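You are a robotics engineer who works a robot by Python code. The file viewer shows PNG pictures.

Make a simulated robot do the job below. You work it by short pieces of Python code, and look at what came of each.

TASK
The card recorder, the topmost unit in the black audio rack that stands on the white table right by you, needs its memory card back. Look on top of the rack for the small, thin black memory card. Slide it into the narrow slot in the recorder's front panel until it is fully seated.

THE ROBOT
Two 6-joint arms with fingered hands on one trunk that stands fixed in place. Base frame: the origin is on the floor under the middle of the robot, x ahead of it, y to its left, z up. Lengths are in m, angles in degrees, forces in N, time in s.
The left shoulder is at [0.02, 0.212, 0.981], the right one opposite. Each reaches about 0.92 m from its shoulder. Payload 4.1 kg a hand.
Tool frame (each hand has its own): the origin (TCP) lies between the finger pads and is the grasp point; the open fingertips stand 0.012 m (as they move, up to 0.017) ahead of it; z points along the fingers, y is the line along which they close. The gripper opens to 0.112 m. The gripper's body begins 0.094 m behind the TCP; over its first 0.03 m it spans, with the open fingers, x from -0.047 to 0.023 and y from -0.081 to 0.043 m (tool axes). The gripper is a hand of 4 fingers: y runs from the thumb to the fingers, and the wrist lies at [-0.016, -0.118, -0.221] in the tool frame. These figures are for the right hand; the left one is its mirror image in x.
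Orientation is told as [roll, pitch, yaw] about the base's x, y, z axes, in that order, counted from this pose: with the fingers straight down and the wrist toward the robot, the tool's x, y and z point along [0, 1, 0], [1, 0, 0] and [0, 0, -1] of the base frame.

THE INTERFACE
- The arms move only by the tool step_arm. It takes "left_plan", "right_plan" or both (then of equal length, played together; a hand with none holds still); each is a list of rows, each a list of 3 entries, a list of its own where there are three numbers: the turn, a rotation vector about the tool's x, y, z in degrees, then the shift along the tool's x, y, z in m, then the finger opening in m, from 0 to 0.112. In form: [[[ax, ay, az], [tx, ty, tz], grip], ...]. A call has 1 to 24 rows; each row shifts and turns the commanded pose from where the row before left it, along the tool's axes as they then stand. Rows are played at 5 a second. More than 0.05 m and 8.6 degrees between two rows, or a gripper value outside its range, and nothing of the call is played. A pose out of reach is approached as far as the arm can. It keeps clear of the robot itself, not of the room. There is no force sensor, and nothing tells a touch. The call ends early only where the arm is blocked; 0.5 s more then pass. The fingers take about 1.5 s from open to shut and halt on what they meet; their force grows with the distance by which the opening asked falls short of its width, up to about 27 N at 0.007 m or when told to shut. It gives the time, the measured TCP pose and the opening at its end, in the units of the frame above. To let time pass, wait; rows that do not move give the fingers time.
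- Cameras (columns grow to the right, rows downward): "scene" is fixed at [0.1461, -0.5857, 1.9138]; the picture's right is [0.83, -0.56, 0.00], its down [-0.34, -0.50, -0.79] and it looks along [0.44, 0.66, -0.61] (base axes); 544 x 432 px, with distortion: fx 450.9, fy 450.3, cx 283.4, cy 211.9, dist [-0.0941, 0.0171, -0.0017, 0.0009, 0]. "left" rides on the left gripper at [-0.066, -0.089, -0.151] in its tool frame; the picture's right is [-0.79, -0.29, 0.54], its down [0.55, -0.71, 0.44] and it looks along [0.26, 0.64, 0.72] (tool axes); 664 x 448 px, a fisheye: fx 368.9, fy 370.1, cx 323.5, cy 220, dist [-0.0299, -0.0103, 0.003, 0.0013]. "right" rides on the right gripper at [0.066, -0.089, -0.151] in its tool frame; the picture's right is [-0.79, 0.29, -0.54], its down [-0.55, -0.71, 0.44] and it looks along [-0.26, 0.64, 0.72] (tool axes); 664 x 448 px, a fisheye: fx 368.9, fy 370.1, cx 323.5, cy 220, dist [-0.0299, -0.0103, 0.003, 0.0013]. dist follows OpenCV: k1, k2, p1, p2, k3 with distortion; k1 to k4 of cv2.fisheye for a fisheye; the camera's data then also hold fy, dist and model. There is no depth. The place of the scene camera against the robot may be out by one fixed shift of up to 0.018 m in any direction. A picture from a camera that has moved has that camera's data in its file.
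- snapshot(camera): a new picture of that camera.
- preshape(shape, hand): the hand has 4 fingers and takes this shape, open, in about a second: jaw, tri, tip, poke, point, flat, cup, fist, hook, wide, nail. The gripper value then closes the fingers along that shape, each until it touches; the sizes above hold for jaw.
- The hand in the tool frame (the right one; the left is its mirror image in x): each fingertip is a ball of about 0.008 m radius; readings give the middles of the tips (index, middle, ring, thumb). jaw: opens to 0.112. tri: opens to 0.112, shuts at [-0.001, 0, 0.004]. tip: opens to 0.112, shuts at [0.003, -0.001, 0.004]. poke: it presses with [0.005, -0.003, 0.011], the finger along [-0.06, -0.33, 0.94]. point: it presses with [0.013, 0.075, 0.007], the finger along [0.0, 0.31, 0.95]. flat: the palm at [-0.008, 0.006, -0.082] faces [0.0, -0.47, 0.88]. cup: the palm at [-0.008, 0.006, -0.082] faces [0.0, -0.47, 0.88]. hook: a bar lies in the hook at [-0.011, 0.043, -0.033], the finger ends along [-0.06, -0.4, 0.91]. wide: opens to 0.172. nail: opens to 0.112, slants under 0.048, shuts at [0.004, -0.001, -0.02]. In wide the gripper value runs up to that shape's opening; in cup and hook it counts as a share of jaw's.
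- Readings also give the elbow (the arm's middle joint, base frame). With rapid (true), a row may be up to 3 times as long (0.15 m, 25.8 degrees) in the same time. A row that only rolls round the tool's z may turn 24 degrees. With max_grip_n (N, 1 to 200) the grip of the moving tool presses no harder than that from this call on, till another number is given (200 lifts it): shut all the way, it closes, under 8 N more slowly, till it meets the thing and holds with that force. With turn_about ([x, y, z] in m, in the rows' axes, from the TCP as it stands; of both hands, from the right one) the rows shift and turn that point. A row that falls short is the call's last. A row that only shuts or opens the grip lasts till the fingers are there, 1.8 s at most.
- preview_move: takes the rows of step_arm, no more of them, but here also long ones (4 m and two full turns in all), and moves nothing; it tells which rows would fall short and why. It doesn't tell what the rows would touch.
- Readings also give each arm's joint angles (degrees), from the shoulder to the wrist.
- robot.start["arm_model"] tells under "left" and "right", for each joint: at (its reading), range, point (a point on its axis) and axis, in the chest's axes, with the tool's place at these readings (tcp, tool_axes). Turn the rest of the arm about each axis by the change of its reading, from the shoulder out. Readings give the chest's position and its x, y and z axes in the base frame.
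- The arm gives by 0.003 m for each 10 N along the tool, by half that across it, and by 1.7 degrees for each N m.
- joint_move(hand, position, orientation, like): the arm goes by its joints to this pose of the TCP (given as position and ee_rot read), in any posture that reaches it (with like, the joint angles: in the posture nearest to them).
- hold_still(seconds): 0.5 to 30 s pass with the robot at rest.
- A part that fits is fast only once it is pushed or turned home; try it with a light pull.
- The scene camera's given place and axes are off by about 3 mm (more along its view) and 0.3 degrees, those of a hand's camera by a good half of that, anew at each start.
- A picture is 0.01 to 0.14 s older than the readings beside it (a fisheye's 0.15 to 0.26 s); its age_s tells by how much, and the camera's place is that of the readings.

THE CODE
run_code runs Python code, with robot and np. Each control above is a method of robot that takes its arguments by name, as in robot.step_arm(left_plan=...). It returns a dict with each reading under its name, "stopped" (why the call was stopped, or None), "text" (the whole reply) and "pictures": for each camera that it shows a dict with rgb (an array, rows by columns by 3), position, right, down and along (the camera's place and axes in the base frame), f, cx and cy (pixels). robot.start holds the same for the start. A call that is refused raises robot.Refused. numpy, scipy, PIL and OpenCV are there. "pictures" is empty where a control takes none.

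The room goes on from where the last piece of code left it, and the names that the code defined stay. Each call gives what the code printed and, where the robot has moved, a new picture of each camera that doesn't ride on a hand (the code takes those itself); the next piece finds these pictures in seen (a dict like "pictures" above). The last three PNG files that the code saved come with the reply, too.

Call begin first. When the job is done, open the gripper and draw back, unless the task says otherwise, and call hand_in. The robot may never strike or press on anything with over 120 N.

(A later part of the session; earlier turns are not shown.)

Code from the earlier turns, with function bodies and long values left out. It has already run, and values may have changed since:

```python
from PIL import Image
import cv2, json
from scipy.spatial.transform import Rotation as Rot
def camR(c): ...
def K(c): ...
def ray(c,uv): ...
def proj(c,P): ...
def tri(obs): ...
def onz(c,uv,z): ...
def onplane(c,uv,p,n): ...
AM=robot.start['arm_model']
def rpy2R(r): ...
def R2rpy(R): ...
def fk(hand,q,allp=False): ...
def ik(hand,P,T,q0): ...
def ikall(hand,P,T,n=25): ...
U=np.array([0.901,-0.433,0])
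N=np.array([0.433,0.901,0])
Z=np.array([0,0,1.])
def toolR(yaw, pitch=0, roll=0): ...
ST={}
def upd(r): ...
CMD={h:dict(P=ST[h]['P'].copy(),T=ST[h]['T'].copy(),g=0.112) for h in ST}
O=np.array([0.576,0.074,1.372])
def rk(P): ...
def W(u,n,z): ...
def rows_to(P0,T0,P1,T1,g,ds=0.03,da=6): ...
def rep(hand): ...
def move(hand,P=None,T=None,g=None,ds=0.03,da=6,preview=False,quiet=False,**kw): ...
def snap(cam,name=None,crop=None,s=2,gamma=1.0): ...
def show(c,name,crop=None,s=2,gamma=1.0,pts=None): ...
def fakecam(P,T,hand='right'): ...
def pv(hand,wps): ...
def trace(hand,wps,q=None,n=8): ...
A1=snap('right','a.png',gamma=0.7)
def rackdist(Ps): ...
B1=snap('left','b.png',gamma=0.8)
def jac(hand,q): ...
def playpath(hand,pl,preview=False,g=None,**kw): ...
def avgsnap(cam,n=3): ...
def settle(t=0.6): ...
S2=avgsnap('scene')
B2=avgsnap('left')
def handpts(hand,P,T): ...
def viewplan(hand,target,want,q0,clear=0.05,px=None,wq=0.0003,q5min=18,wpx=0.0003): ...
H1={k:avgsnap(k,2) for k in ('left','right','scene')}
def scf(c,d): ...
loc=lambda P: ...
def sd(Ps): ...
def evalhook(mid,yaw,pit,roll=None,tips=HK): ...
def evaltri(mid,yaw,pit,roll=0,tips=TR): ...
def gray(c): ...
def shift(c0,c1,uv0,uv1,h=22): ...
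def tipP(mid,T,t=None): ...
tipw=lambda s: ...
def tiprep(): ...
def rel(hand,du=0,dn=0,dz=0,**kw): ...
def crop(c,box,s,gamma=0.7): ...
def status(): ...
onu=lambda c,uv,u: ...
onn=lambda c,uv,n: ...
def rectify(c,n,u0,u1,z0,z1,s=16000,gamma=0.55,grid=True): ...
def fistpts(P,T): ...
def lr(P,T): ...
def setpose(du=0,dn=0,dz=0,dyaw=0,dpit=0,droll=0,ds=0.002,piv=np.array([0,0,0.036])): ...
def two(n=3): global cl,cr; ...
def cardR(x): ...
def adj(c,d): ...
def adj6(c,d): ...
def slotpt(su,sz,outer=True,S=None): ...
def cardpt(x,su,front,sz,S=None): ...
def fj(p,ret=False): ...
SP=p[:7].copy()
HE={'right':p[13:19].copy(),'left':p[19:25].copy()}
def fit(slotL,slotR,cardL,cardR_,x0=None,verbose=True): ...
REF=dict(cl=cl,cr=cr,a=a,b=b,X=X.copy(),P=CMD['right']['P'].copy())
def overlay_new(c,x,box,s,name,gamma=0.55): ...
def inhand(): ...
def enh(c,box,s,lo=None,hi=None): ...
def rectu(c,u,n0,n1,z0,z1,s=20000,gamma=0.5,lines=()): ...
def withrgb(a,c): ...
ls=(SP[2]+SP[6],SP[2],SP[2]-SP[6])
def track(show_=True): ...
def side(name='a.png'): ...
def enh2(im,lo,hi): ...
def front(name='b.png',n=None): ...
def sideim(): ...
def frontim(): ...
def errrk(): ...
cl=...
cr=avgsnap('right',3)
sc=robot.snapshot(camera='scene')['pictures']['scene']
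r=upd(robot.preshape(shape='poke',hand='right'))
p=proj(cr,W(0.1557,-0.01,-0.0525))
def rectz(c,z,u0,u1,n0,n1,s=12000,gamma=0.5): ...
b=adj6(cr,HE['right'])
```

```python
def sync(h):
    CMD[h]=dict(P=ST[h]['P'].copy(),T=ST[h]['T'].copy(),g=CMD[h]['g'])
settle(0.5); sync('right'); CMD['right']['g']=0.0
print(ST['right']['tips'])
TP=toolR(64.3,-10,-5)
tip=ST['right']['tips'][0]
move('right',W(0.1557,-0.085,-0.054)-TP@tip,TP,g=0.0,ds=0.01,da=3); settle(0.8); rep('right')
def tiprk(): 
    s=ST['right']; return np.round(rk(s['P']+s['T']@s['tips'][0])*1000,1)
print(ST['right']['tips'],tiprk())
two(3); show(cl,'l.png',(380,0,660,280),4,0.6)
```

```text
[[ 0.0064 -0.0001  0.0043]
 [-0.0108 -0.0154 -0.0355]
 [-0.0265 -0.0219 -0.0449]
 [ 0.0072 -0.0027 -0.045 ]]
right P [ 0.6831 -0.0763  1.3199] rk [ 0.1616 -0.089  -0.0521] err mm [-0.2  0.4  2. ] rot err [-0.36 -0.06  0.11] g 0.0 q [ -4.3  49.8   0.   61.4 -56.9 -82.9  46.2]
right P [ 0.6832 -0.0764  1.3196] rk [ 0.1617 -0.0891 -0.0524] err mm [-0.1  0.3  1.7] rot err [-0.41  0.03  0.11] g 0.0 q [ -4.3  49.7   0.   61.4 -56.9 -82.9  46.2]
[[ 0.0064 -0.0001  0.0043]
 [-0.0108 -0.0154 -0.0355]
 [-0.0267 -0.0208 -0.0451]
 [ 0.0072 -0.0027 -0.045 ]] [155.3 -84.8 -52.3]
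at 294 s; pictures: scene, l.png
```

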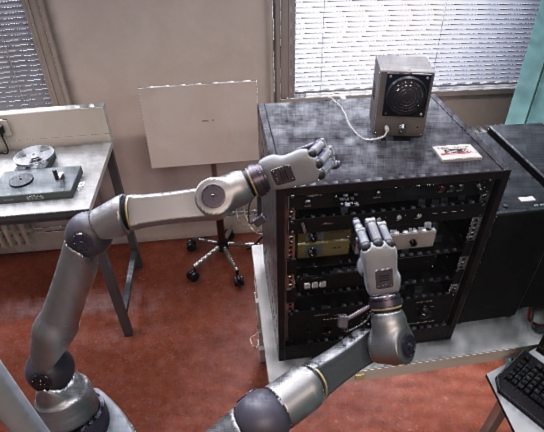

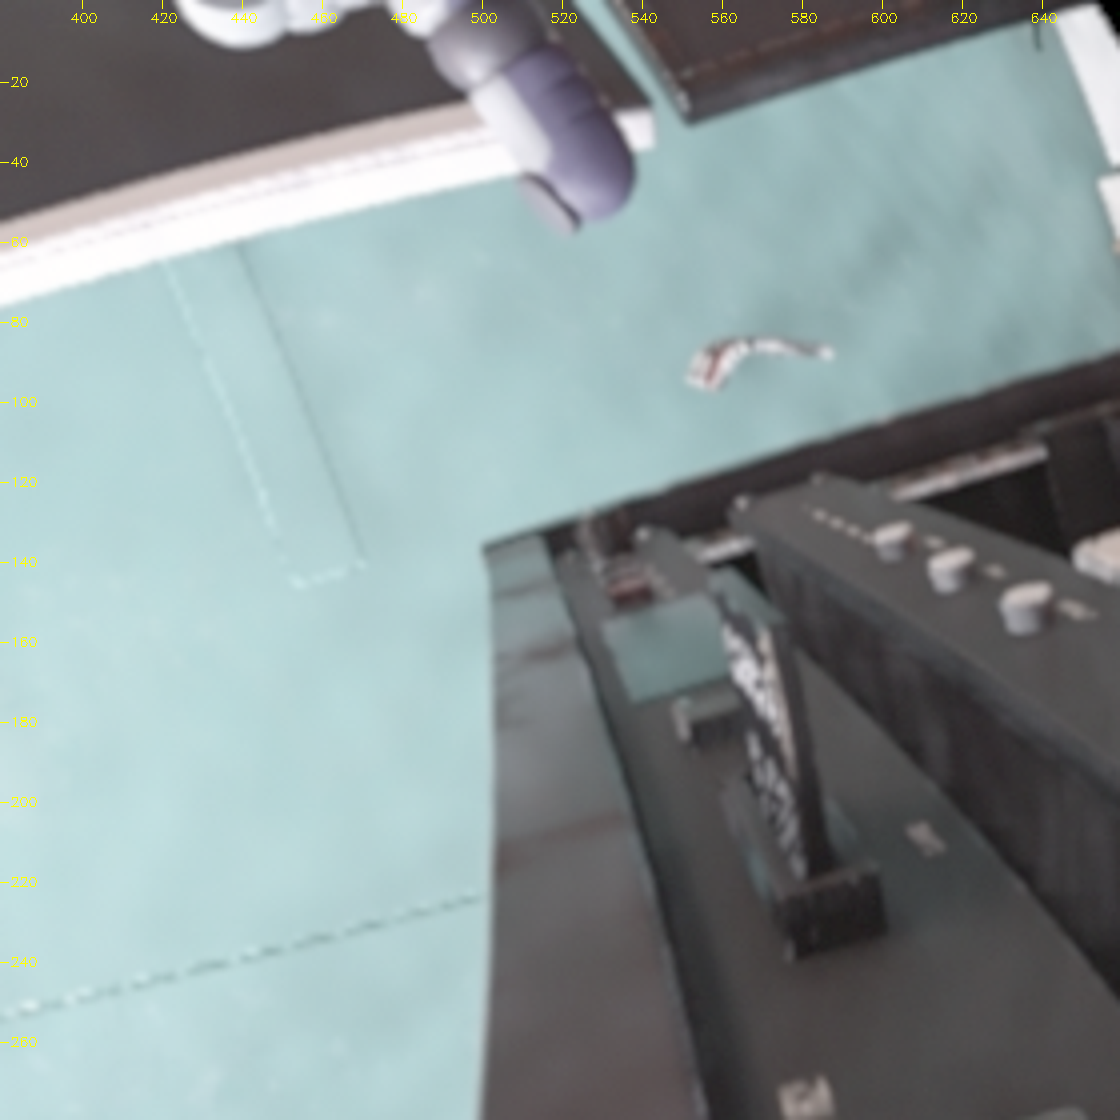

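```python
def side2(name='a.png',u=None):
    a0=REF['a']; s0=proj(a0,slotpt(-1,-1))+[-8,14]; sm,c0=shift(REF['cl'],cl,s0,s0,h=12); ds=sm-s0
    a_=withrgb(a0,cl); a_['cx']+=ds[0]; a_['cy']+=ds[1]
    u=SP[0] if u is None else u
    Image.fromarray(np.vstack([rectu(a_,u,-0.048,0.012,-0.066,-0.040,lines=ls),rectu(a_,SP[0]-0.0215,-0.048,0.012,-0.062,-0.044,lines=ls)])).save(name)
def tipto(u,n,z,ds=0.004,T=None,t=0.7):
    T=CMD['right']['T'] if T is None else T
    cur=tiprk()/1000
    move('right',CMD['right']['P']+(u-cur[0])*U+(n-cur[1])*N+(z-cur[2])*Z,T,ds=ds,quiet=True); settle(t); print('tip',tiprk(),'err',errrk())
tipto(0.1557,-0.055,-0.0540,ds=0.006)
tipto(0.1557,-0.043,-0.0540,ds=0.003)
two(3); side2('s1.png'); print(ls)
```

```text
tip [158.5 -54.7 -54.3] err [2.6 0.5 1.4]
tip [155.6 -43.7 -54.6] err [ 2.4 -0.2  0.8]
(np.float64(-0.04962003694546446), np.float64(-0.0525039561750241), np.float64(-0.05538787540458373))
at 299 s; pictures: scene, s1.png
```

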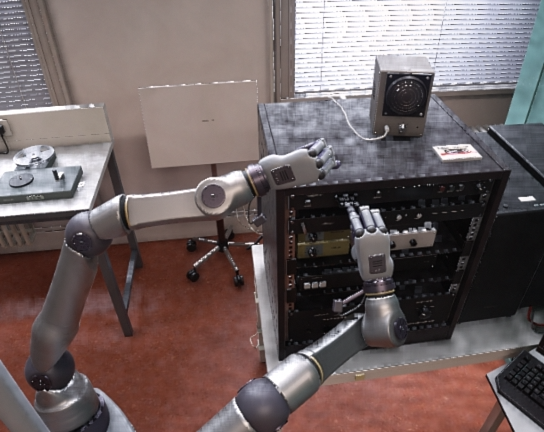

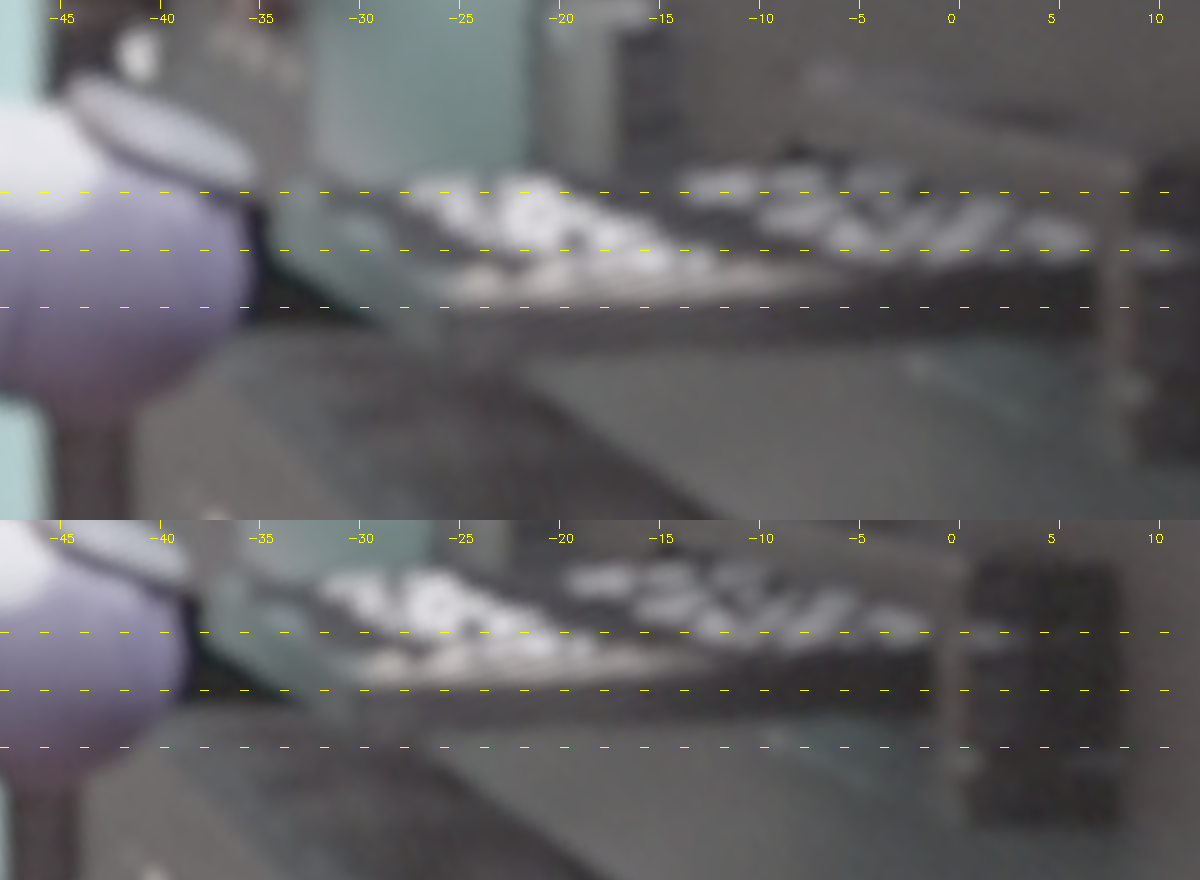

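```python
def push(du=0,dn=0,dz=0,ds=0.0015,t=0.7):
    r=rel('right',du,dn,dz,ds=ds); settle(t); print('tip',tiprk(),'tcp',np.round(rk(ST['right']['P'])*1000,1),'cmd',np.round(rk(CMD['right']['P'])*1000,1),'err',errrk(),'tipt',ST['right']['tips'][0],'rot',np.round(np.degrees(Rot.from_matrix(ST['right']['T']@CMD['right']['T'].T).as_rotvec()),2))
push(dn=0.004,dz=0.0005); two(3); side2('s1.png')
push(dn=0.003); two(3); side2('s2.png')
```

```text
tip [155.6 -38.6 -54.8] tcp [161.9 -43.  -54.9] cmd [159.6 -43.8 -55. ] err [2.4 0.9 0.1] tipt [ 0.0064 -0.0001  0.0043] rot [-0.04 -0.2   0.02]
tip [156.2 -38.  -53.8] tcp [162.3 -42.3 -55.2] cmd [159.6 -40.8 -55. ] err [ 2.8 -1.5 -0.2] tipt [0.006  0.0012 0.0045] rot [-0.04 -0.2   0.02]
at 302 s; pictures: scene, s1.png, s2.png
```

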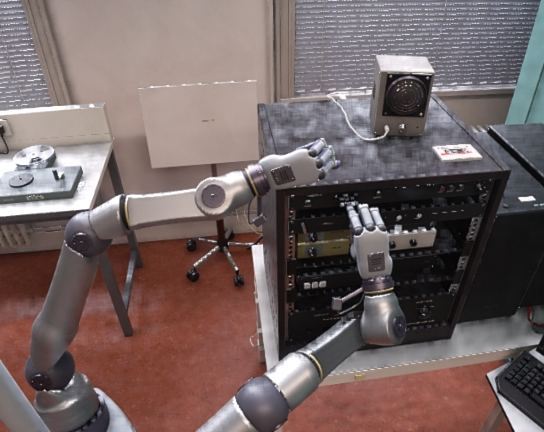

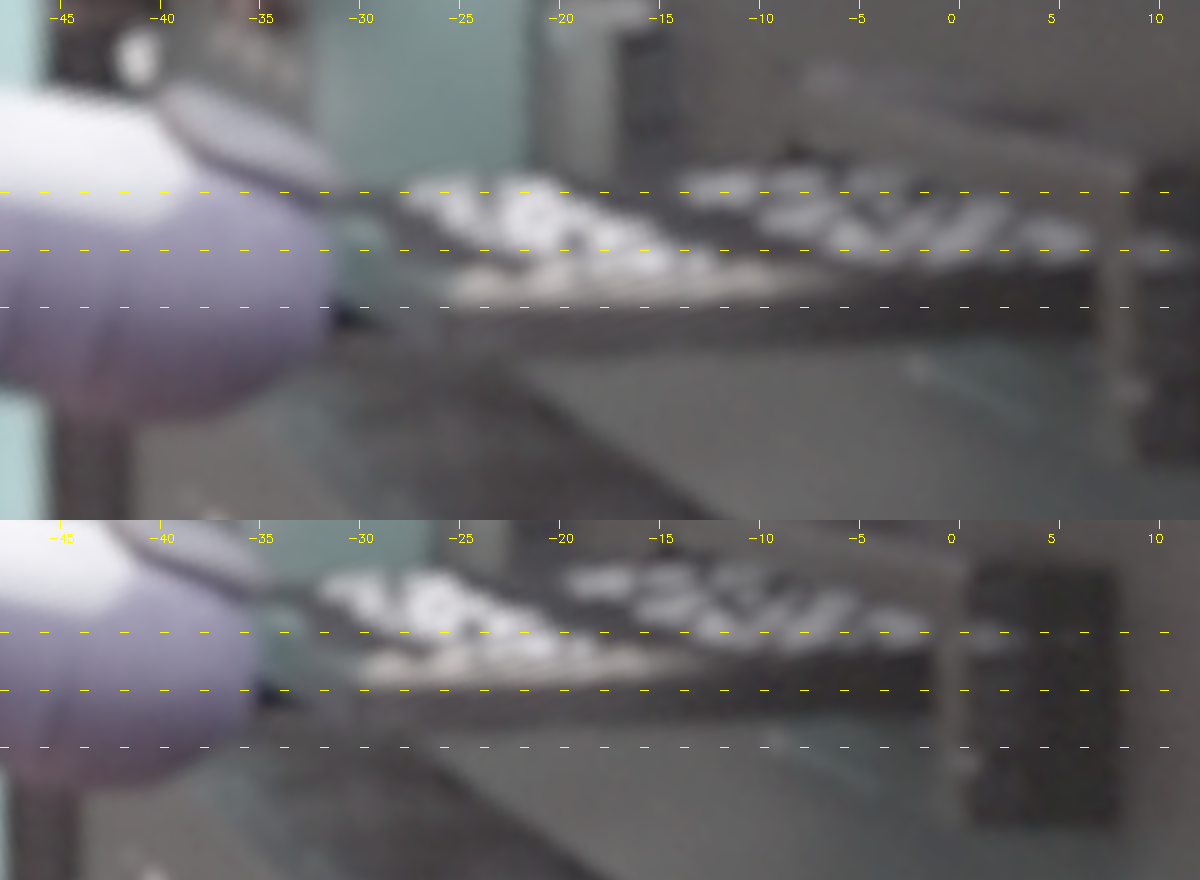

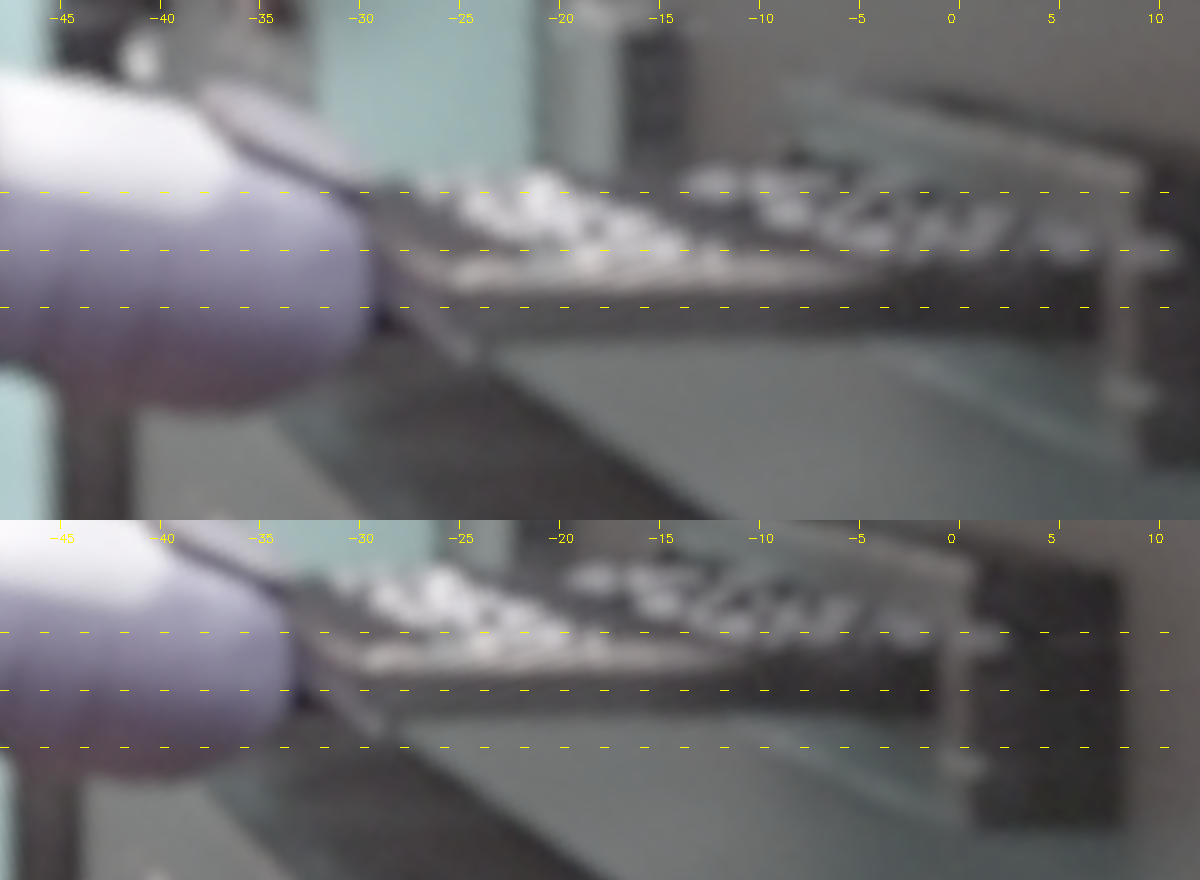

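```python
push(dn=0.003,dz=-0.0003); two(3); side2('s1.png')
push(dn=0.003,dz=-0.0003); two(3); side2('s2.png')
```

```text
tip [155.1 -38.3 -59.2] tcp [161.  -39.6 -54.9] cmd [159.6 -37.8 -55.3] err [ 1.5 -1.8  0.4] tipt [ 0.0063 -0.0039  0.0006] rot [-0.03 -0.19  0.12]
tip [159.3 -36.8 -65.5] tcp [162.3 -37.9 -54.7] cmd [159.6 -34.8 -55.6] err [ 2.7 -3.1  0.9] tipt [ 0.004  -0.0105 -0.0008] rot [-0.03 -0.19  0.12]
at 305 s; pictures: scene, s1.png, s2.png
```

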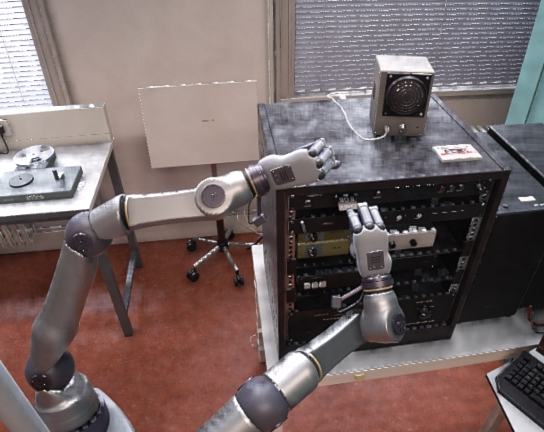

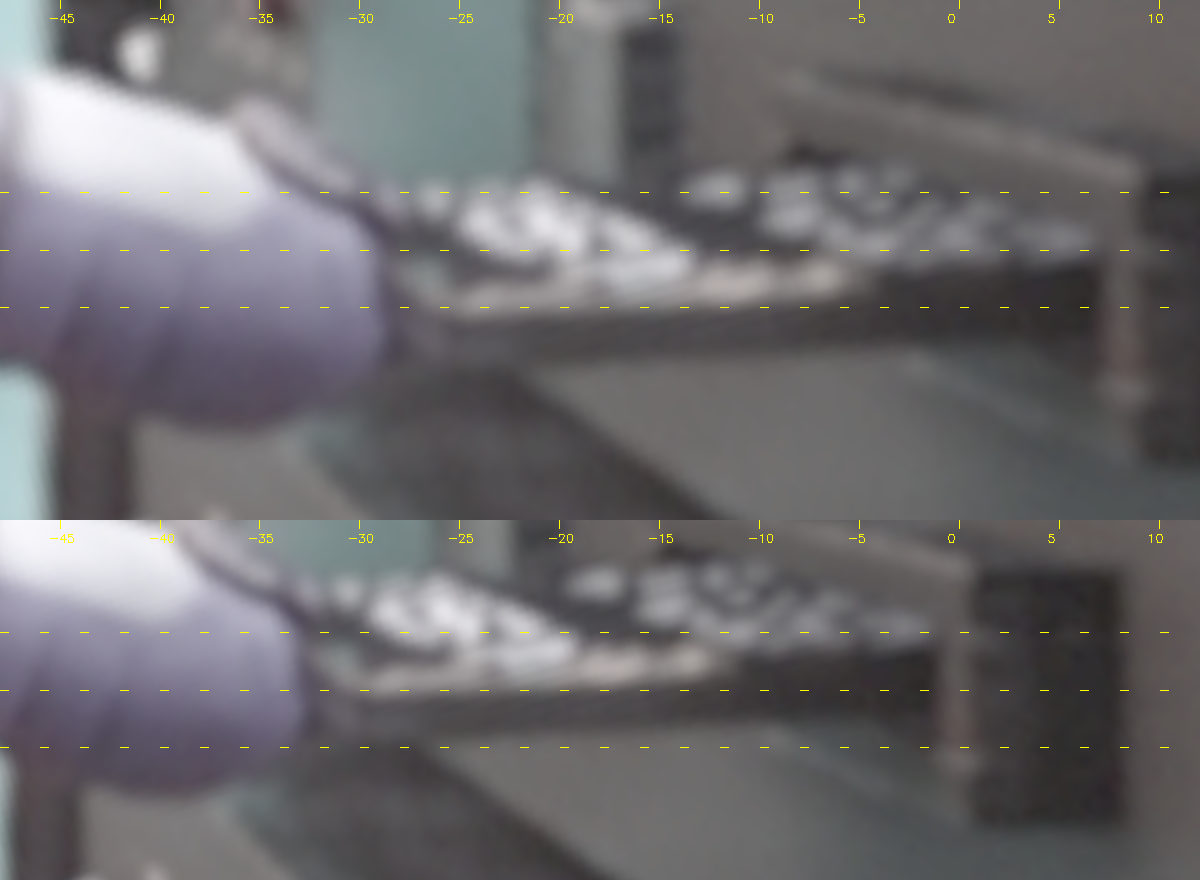

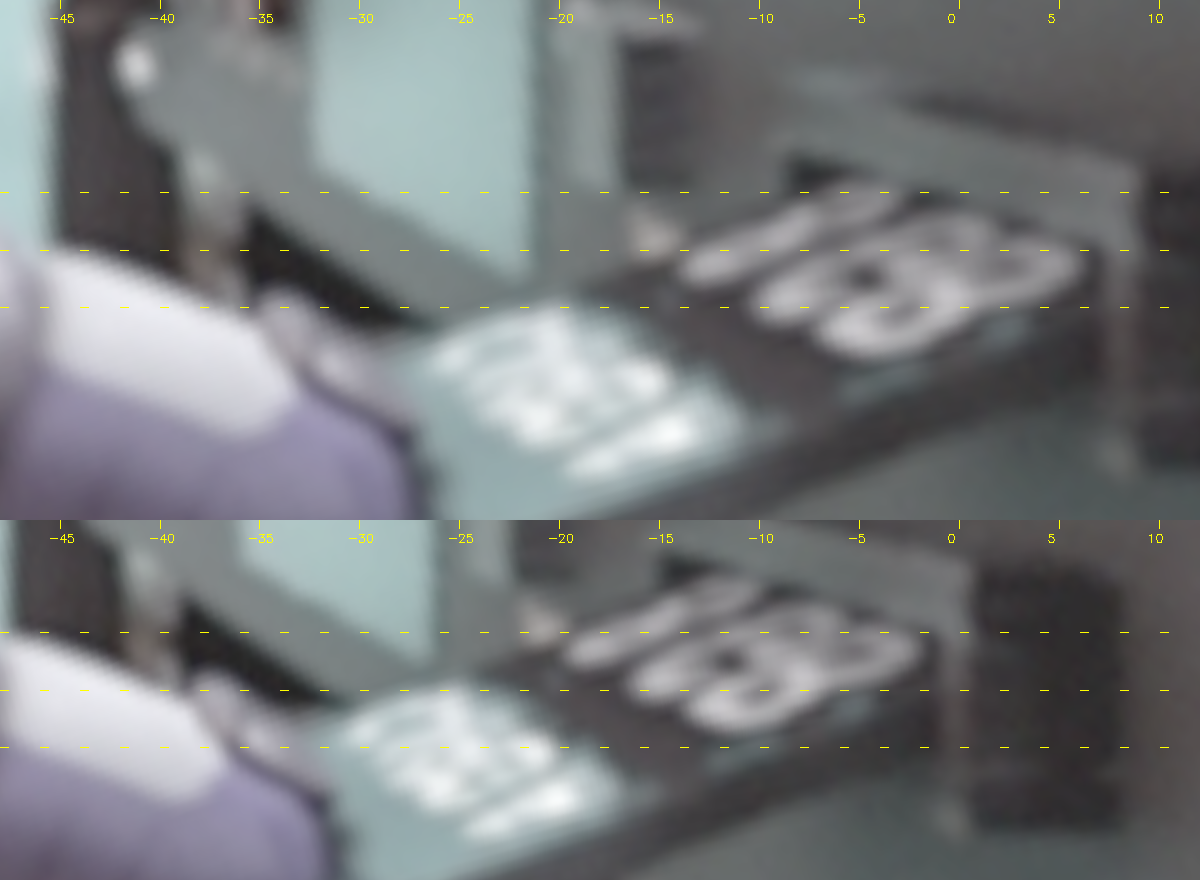

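```python
def side3(name='a.png',u=None):
    a0=REF['a']; s0=proj(a0,slotpt(-1,-1))+[-8,14]; sm,c0=shift(REF['cl'],cl,s0,s0,h=12); ds=sm-s0
    a_=withrgb(a0,cl); a_['cx']+=ds[0]; a_['cy']+=ds[1]
    Image.fromarray(rectu(a_,SP[0]-0.0215,-0.058,0.014,-0.080,-0.035,s=16000,lines=ls)).save(name)
side3('s0.png')
push(dn=-0.0008,dz=0.003); two(3); side3('s1.png')
```

```text
tip [159.8 -37.5 -60. ] tcp [163.7 -38.8 -51.8] cmd [159.6 -35.6 -52.6] err [ 4.2 -3.2  0.8] tipt [ 0.0046 -0.0079 -0.0002] rot [-0.01 -0.17  0.03]
at 307 s; pictures: scene, s0.png, s1.png
```

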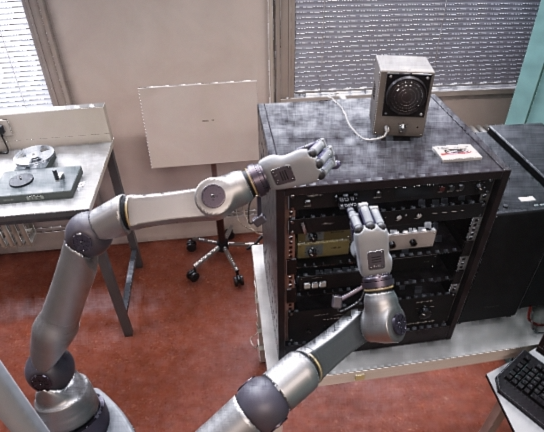

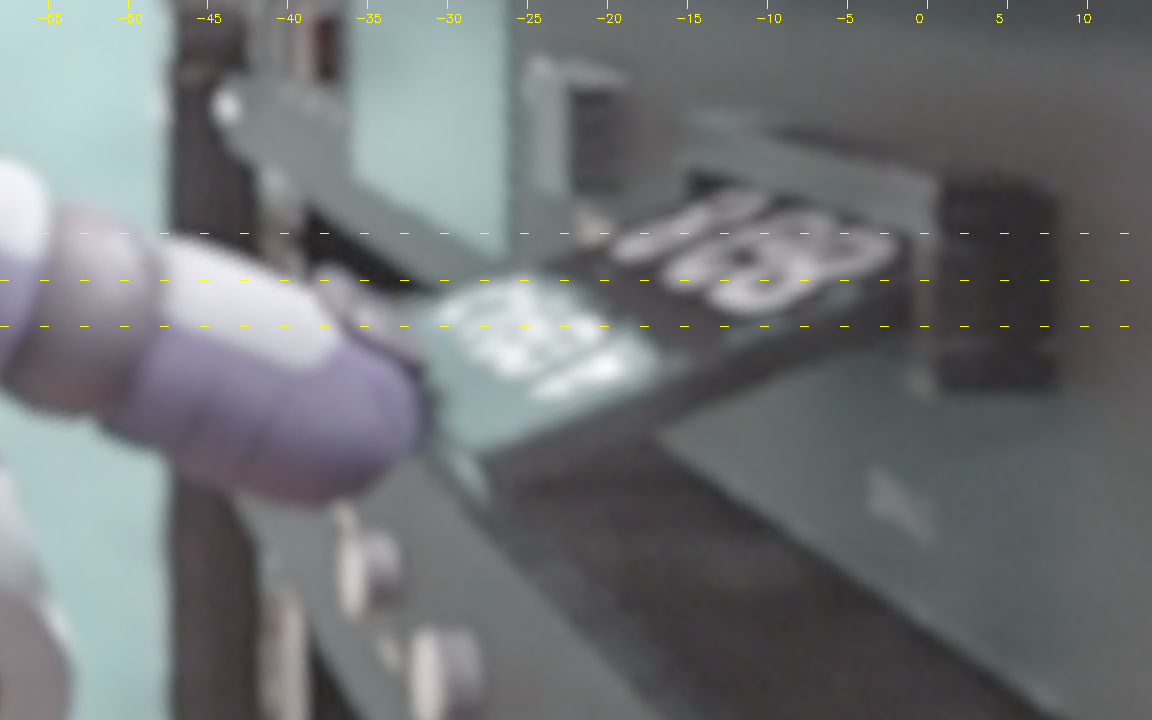

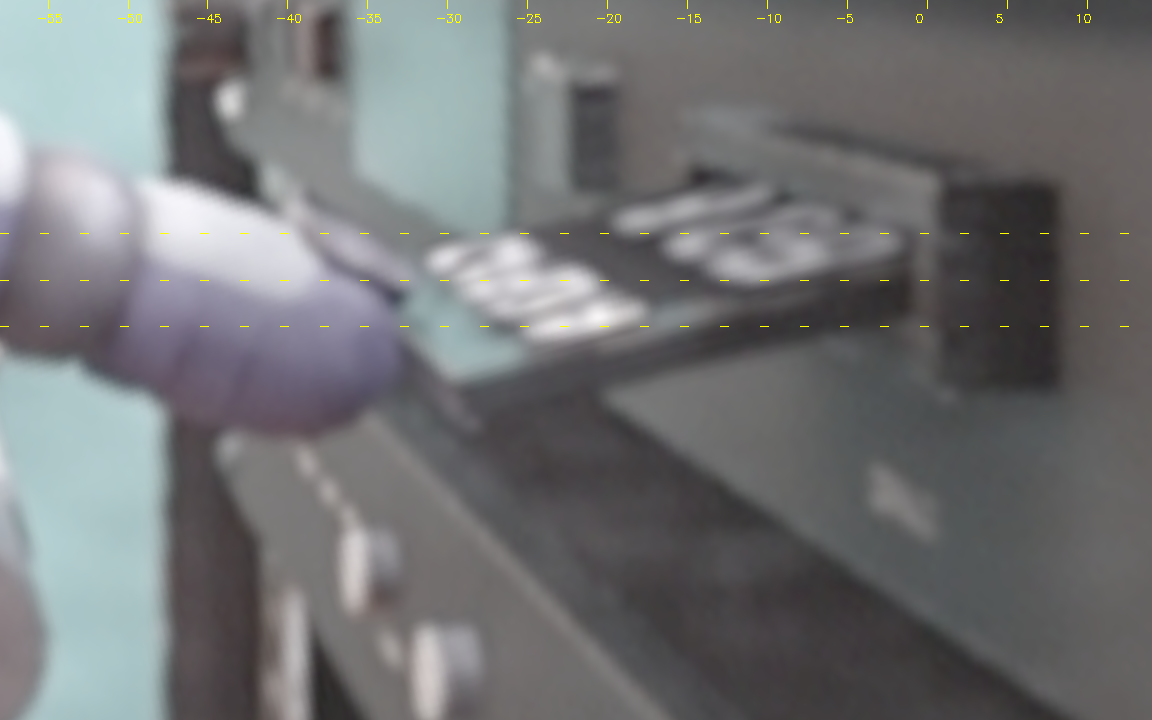

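```python
push(du=-0.0015,dn=-0.001,dz=0.002); two(3); side3('s0.png')
```

```text
tip [158.8 -37.4 -57.2] tcp [162.6 -38.9 -48.7] cmd [158.1 -36.6 -50.6] err [ 4.6 -2.2  1.9] tipt [ 0.0046 -0.0082 -0.0001] rot [ 0.06 -0.24 -0.07]
at 308 s; pictures: scene, s0.png
```

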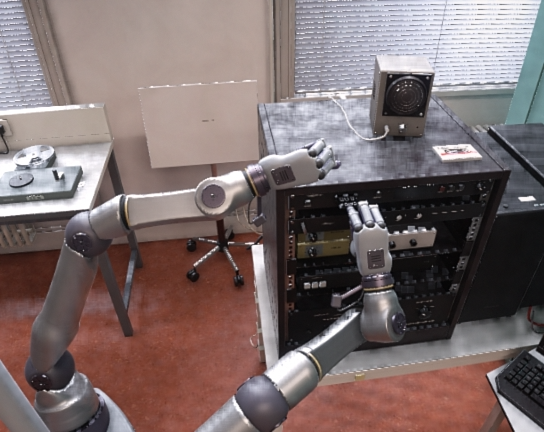

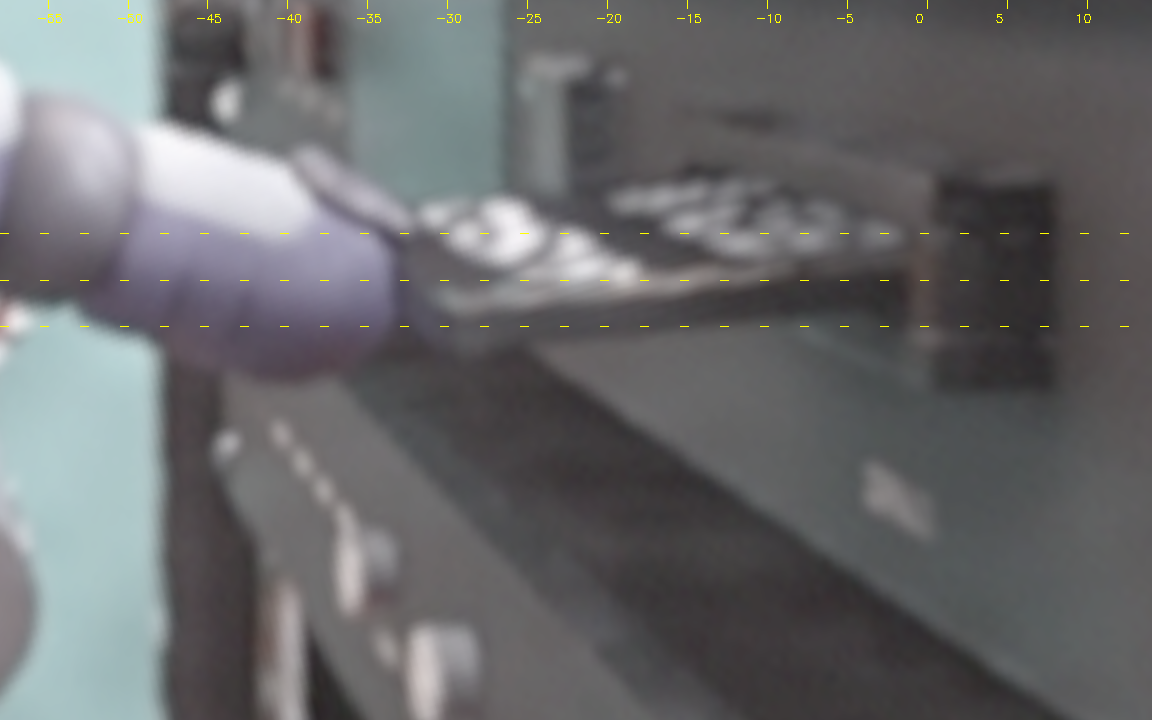

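```python
push(du=-0.001,dn=-0.0008,dz=0.0012); two(3); side3('s0.png')
def iscam(v): return isinstance(v,dict) and 'rgb' in v
for k,v in list(globals().items()):
    if iscam(v): print(k,v['rgb'].shape,np.round(rk(np.array(v['position'])),3))
    elif isinstance(v,(list,tuple)) and len(v) and iscam(v[0]): print(k,'list',len(v),[np.round(rk(np.array(x['position'])),3) for x in v if iscam(x)])
    elif isinstance(v,dict) and any(iscam(x) for x in v.values()): print(k,'dict',[(a,np.round(rk(np.array(x['position'])),3)) for a,x in v.items() if iscam(x)])
import os; print(os.listdir('.'))
```

```text
tip [158.4 -37.4 -56.2] tcp [162.8 -39.3 -49.1] cmd [157.1 -37.4 -49.4] err [ 5.8 -1.9  0.3] tipt [ 0.0051 -0.0069  0.0006] rot [-0.04 -0.07 -0.17]
seen dict [('scene', array([-0.102, -0.781,  0.542]))]
sc (432, 544, 3) [-0.102 -0.781  0.542]
c (448, 664, 3) [-0.028 -0.065 -0.029]
L0 (448, 664, 3) [-0.275 -0.052 -0.038]
R0 (448, 664, 3) [-0.148 -0.316 -0.037]
a (448, 664, 3) [-0.031 -0.064 -0.029]
b (448, 664, 3) [ 0.099 -0.261 -0.145]
A1 (448, 664, 3) [ 0.012 -0.284  0.033]
A2 (448, 664, 3) [ 0.103 -0.25  -0.087]
B1 (448, 664, 3) [-0.018 -0.045  0.082]
s_ (432, 544, 3) [-0.102 -0.781  0.542]
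V dict [('A1', array([ 0.012, -0.284,  0.033])), ('A2', array([ 0.103, -0.25 , -0.087])), ('B1', array([-0.018, -0.045,  0.082])), ('A4', array([ 0.105, -0.148, -0.064])), ('A5', array([ 0.105, -0.178, -0.09 ])), ('A6', array([ 0.071, -0.193, -0.136])), ('A7', array([ 0.098, -0.087, -0.062])), ('A8', array([ 0.091, -0.195, -0.098]))]
S2 (432, 544, 3) [-0.102 -0.781  0.542]
B2 (448, 664, 3) [-0.018 -0.045  0.082]
H1 dict [('left', array([-0.059, -0.067,  0.043])), ('right', array([ 0.048, -0.18 , -0.067])), ('scene', array([-0.102, -0.781,  0.542]))]
Sx (432, 544, 3) [-0.095 -0.779  0.527]
c0 (448, 664, 3) [-0.059 -0.067  0.043]
f0 (448, 664, 3) [ 0.039 -0.215 -0.067]
c1 (448, 664, 3) [-0.059 -0.067  0.043]
f1 (448, 664, 3) [ 0.039 -0.215 -0.047]
cl (448, 664, 3) [-0.028 -0.065 -0.03 ]
cs (432, 544, 3) [-0.095 -0.779  0.527]
cr (448, 664, 3) [ 0.106 -0.17  -0.168]
ca (448, 664, 3) [-0.059 -0.068  0.043]
cb (448, 664, 3) [-0.059 -0.067  0.043]
CL_before (448, 664, 3) [-0.059 -0.067  0.043]
cams list 6 [array([ 0.098, -0.086, -0.062]), array([ 0.104, -0.147, -0.064]), array([ 0.09 , -0.196, -0.099]), array([ 0.09 , -0.197, -0.146]), array([-0.03 , -0.064, -0.029]), array([-0.06 , -0.068,  0.042])]
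REF dict [('cl', array([-0.028, -0.065, -0.029])), ('cr', array([ 0.1  , -0.194, -0.144])), ('a', array([-0.031, -0.064, -0.029])), ('b', array([ 0.099, -0.194, -0.144]))]
Cst list 2 [array([-0.028, -0.065, -0.029]), array([ 0.103, -0.187, -0.145])]
a_ (448, 664, 3) [-0.031 -0.064 -0.029]
c_ (448, 664, 3) [ 0.09  -0.196 -0.099]
S3 (432, 544, 3) [-0.102 -0.781  0.542]
['now.json', '.link', 's0.png', 'r.png', '.new', 'a.png', '.mark', 'c.png', 'sc.png', '.shown', 's2.png', 's1.png', 'l.png', 'b2.png', 'printed.txt', 'left.png', 'r2.png', 'pics', 'f1.png', 'b.png', 'right.png']
at 310 s; pictures: scene, s0.png
```

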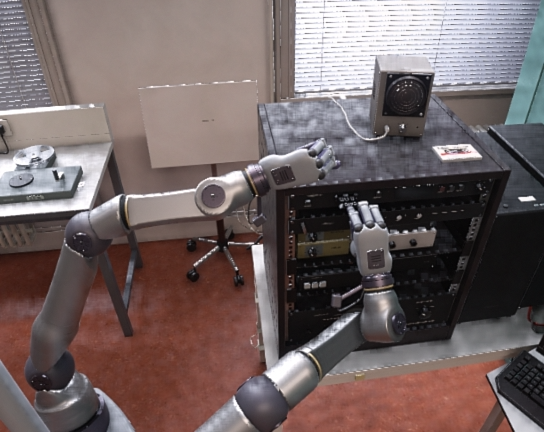

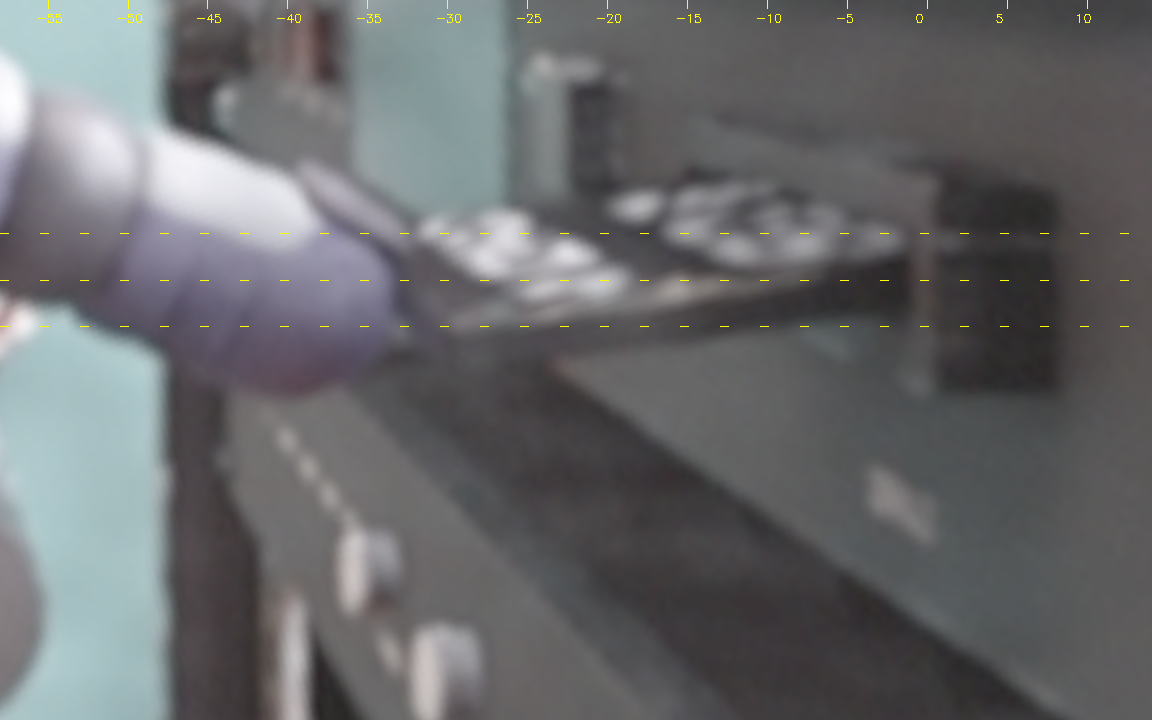

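```python
push(du=-0.001,dn=-0.0003,dz=0.0022); two(3); side3('s0.png')
S0=robot.start['pictures']['scene']
ims=[]
for c_ in (S0,S2,H1['scene'],sc):
    ims.append(np.array(Image.fromarray((255*(c_['rgb']/255.)**0.6).astype(np.uint8)).crop((325,150,415,215)).resize((630,455),Image.BICUBIC)))
Image.fromarray(np.vstack([np.hstack(ims[:2]),np.hstack(ims[2:])])).save('a.png')
ims=[rectz(c_,-0.0067,0.15,0.32,-0.04,0.08,s=3600,gamma=0.6) for c_ in (A1,B1,B2,H1['left'])]
Image.fromarray(np.vstack([np.hstack(ims[:2]),np.hstack(ims[2:])])).save('b.png')
```

```text
tip [156.4 -37.  -53.1] tcp [161.2 -39.1 -47.4] cmd [156.1 -37.7 -47.2] err [ 5.1 -1.4 -0.2] tipt [ 0.0053 -0.0055  0.0011] rot [-0.04 -0.07 -0.17]
at 311 s; pictures: scene, s0.png, a.png, b.png
```

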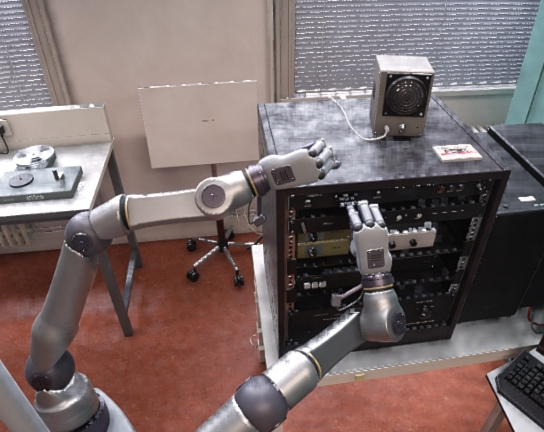

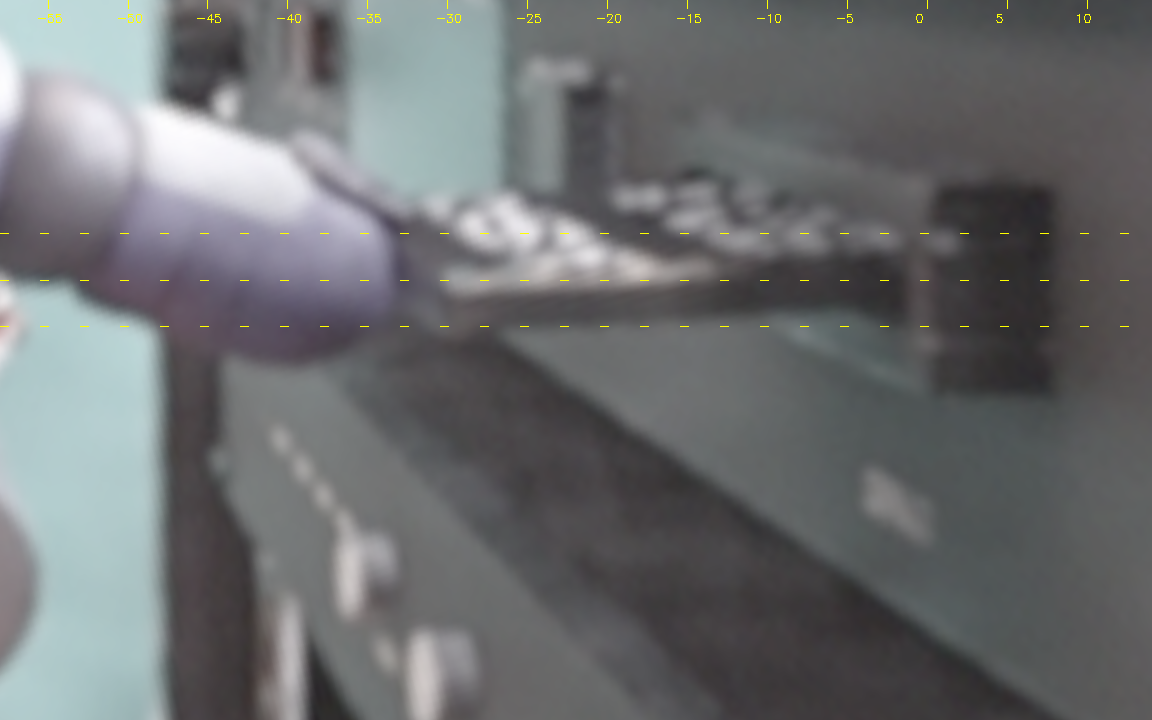

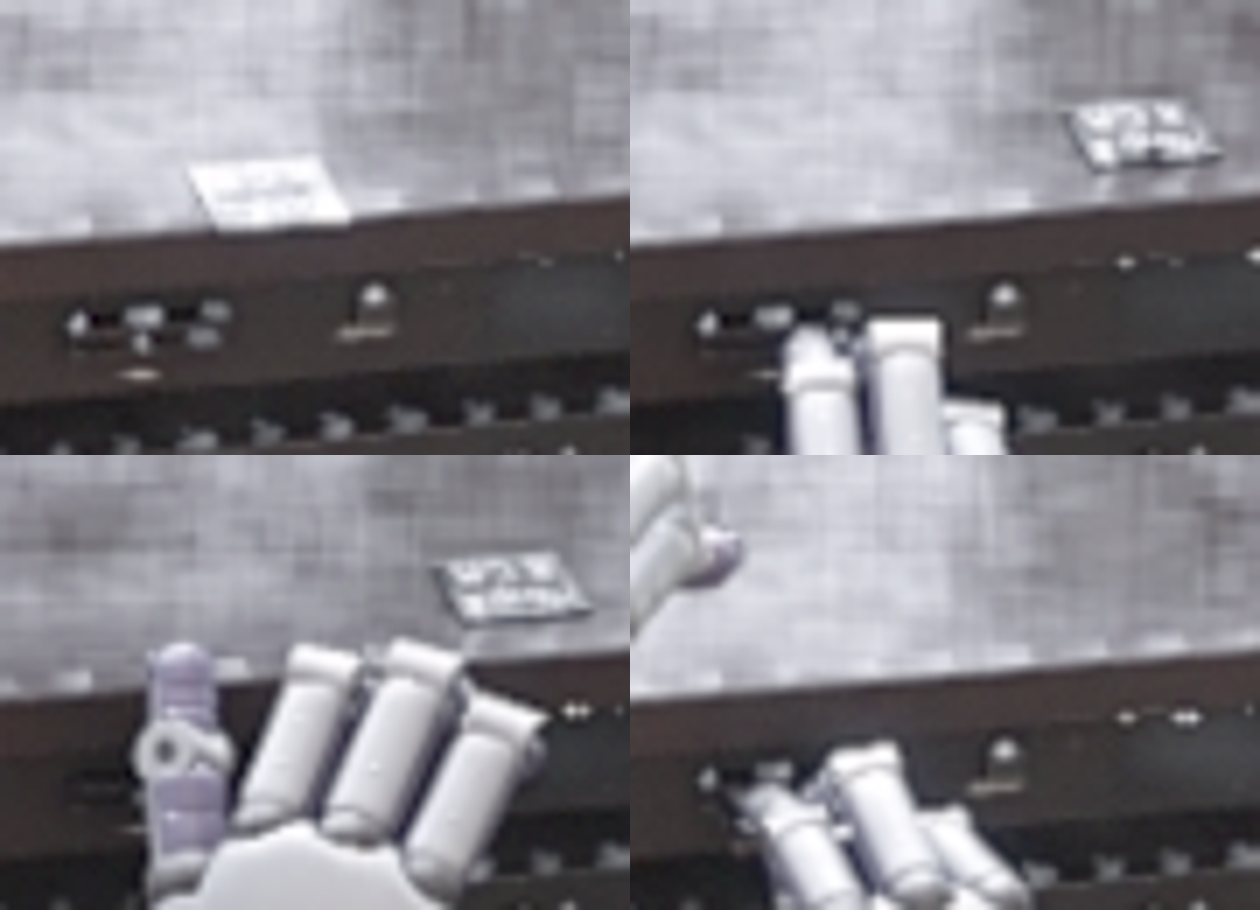

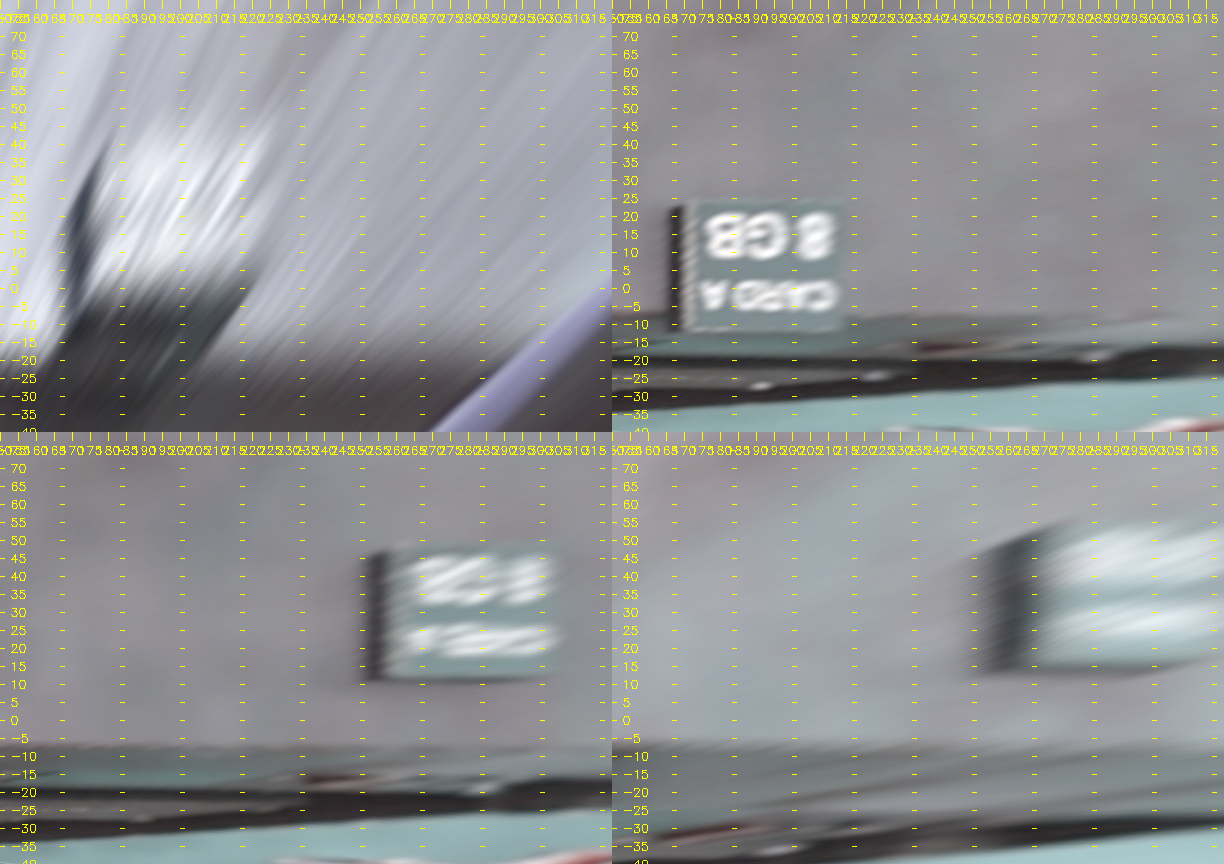

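```python
push(dn=-0.0015); two(3); side3('s0.png')
push(dn=-0.0015); two(3); side3('s1.png')
```

```text
tip [156.8 -37.  -55.2] tcp [160.8 -38.3 -47.6] cmd [156.1 -39.2 -47.2] err [ 4.8  0.9 -0.4] tipt [ 0.0047 -0.0073  0.    ] rot [-0.07 -0.09  0.03]
tip [155.1 -37.4 -44.7] tcp [160.5 -40.8 -45.8] cmd [156.1 -40.7 -47.2] err [ 4.4 -0.1  1.4] tipt [0.0053 0.001  0.0035] rot [-0.07 -0.09 -0.17]
at 314 s; pictures: scene, s0.png, s1.png
```

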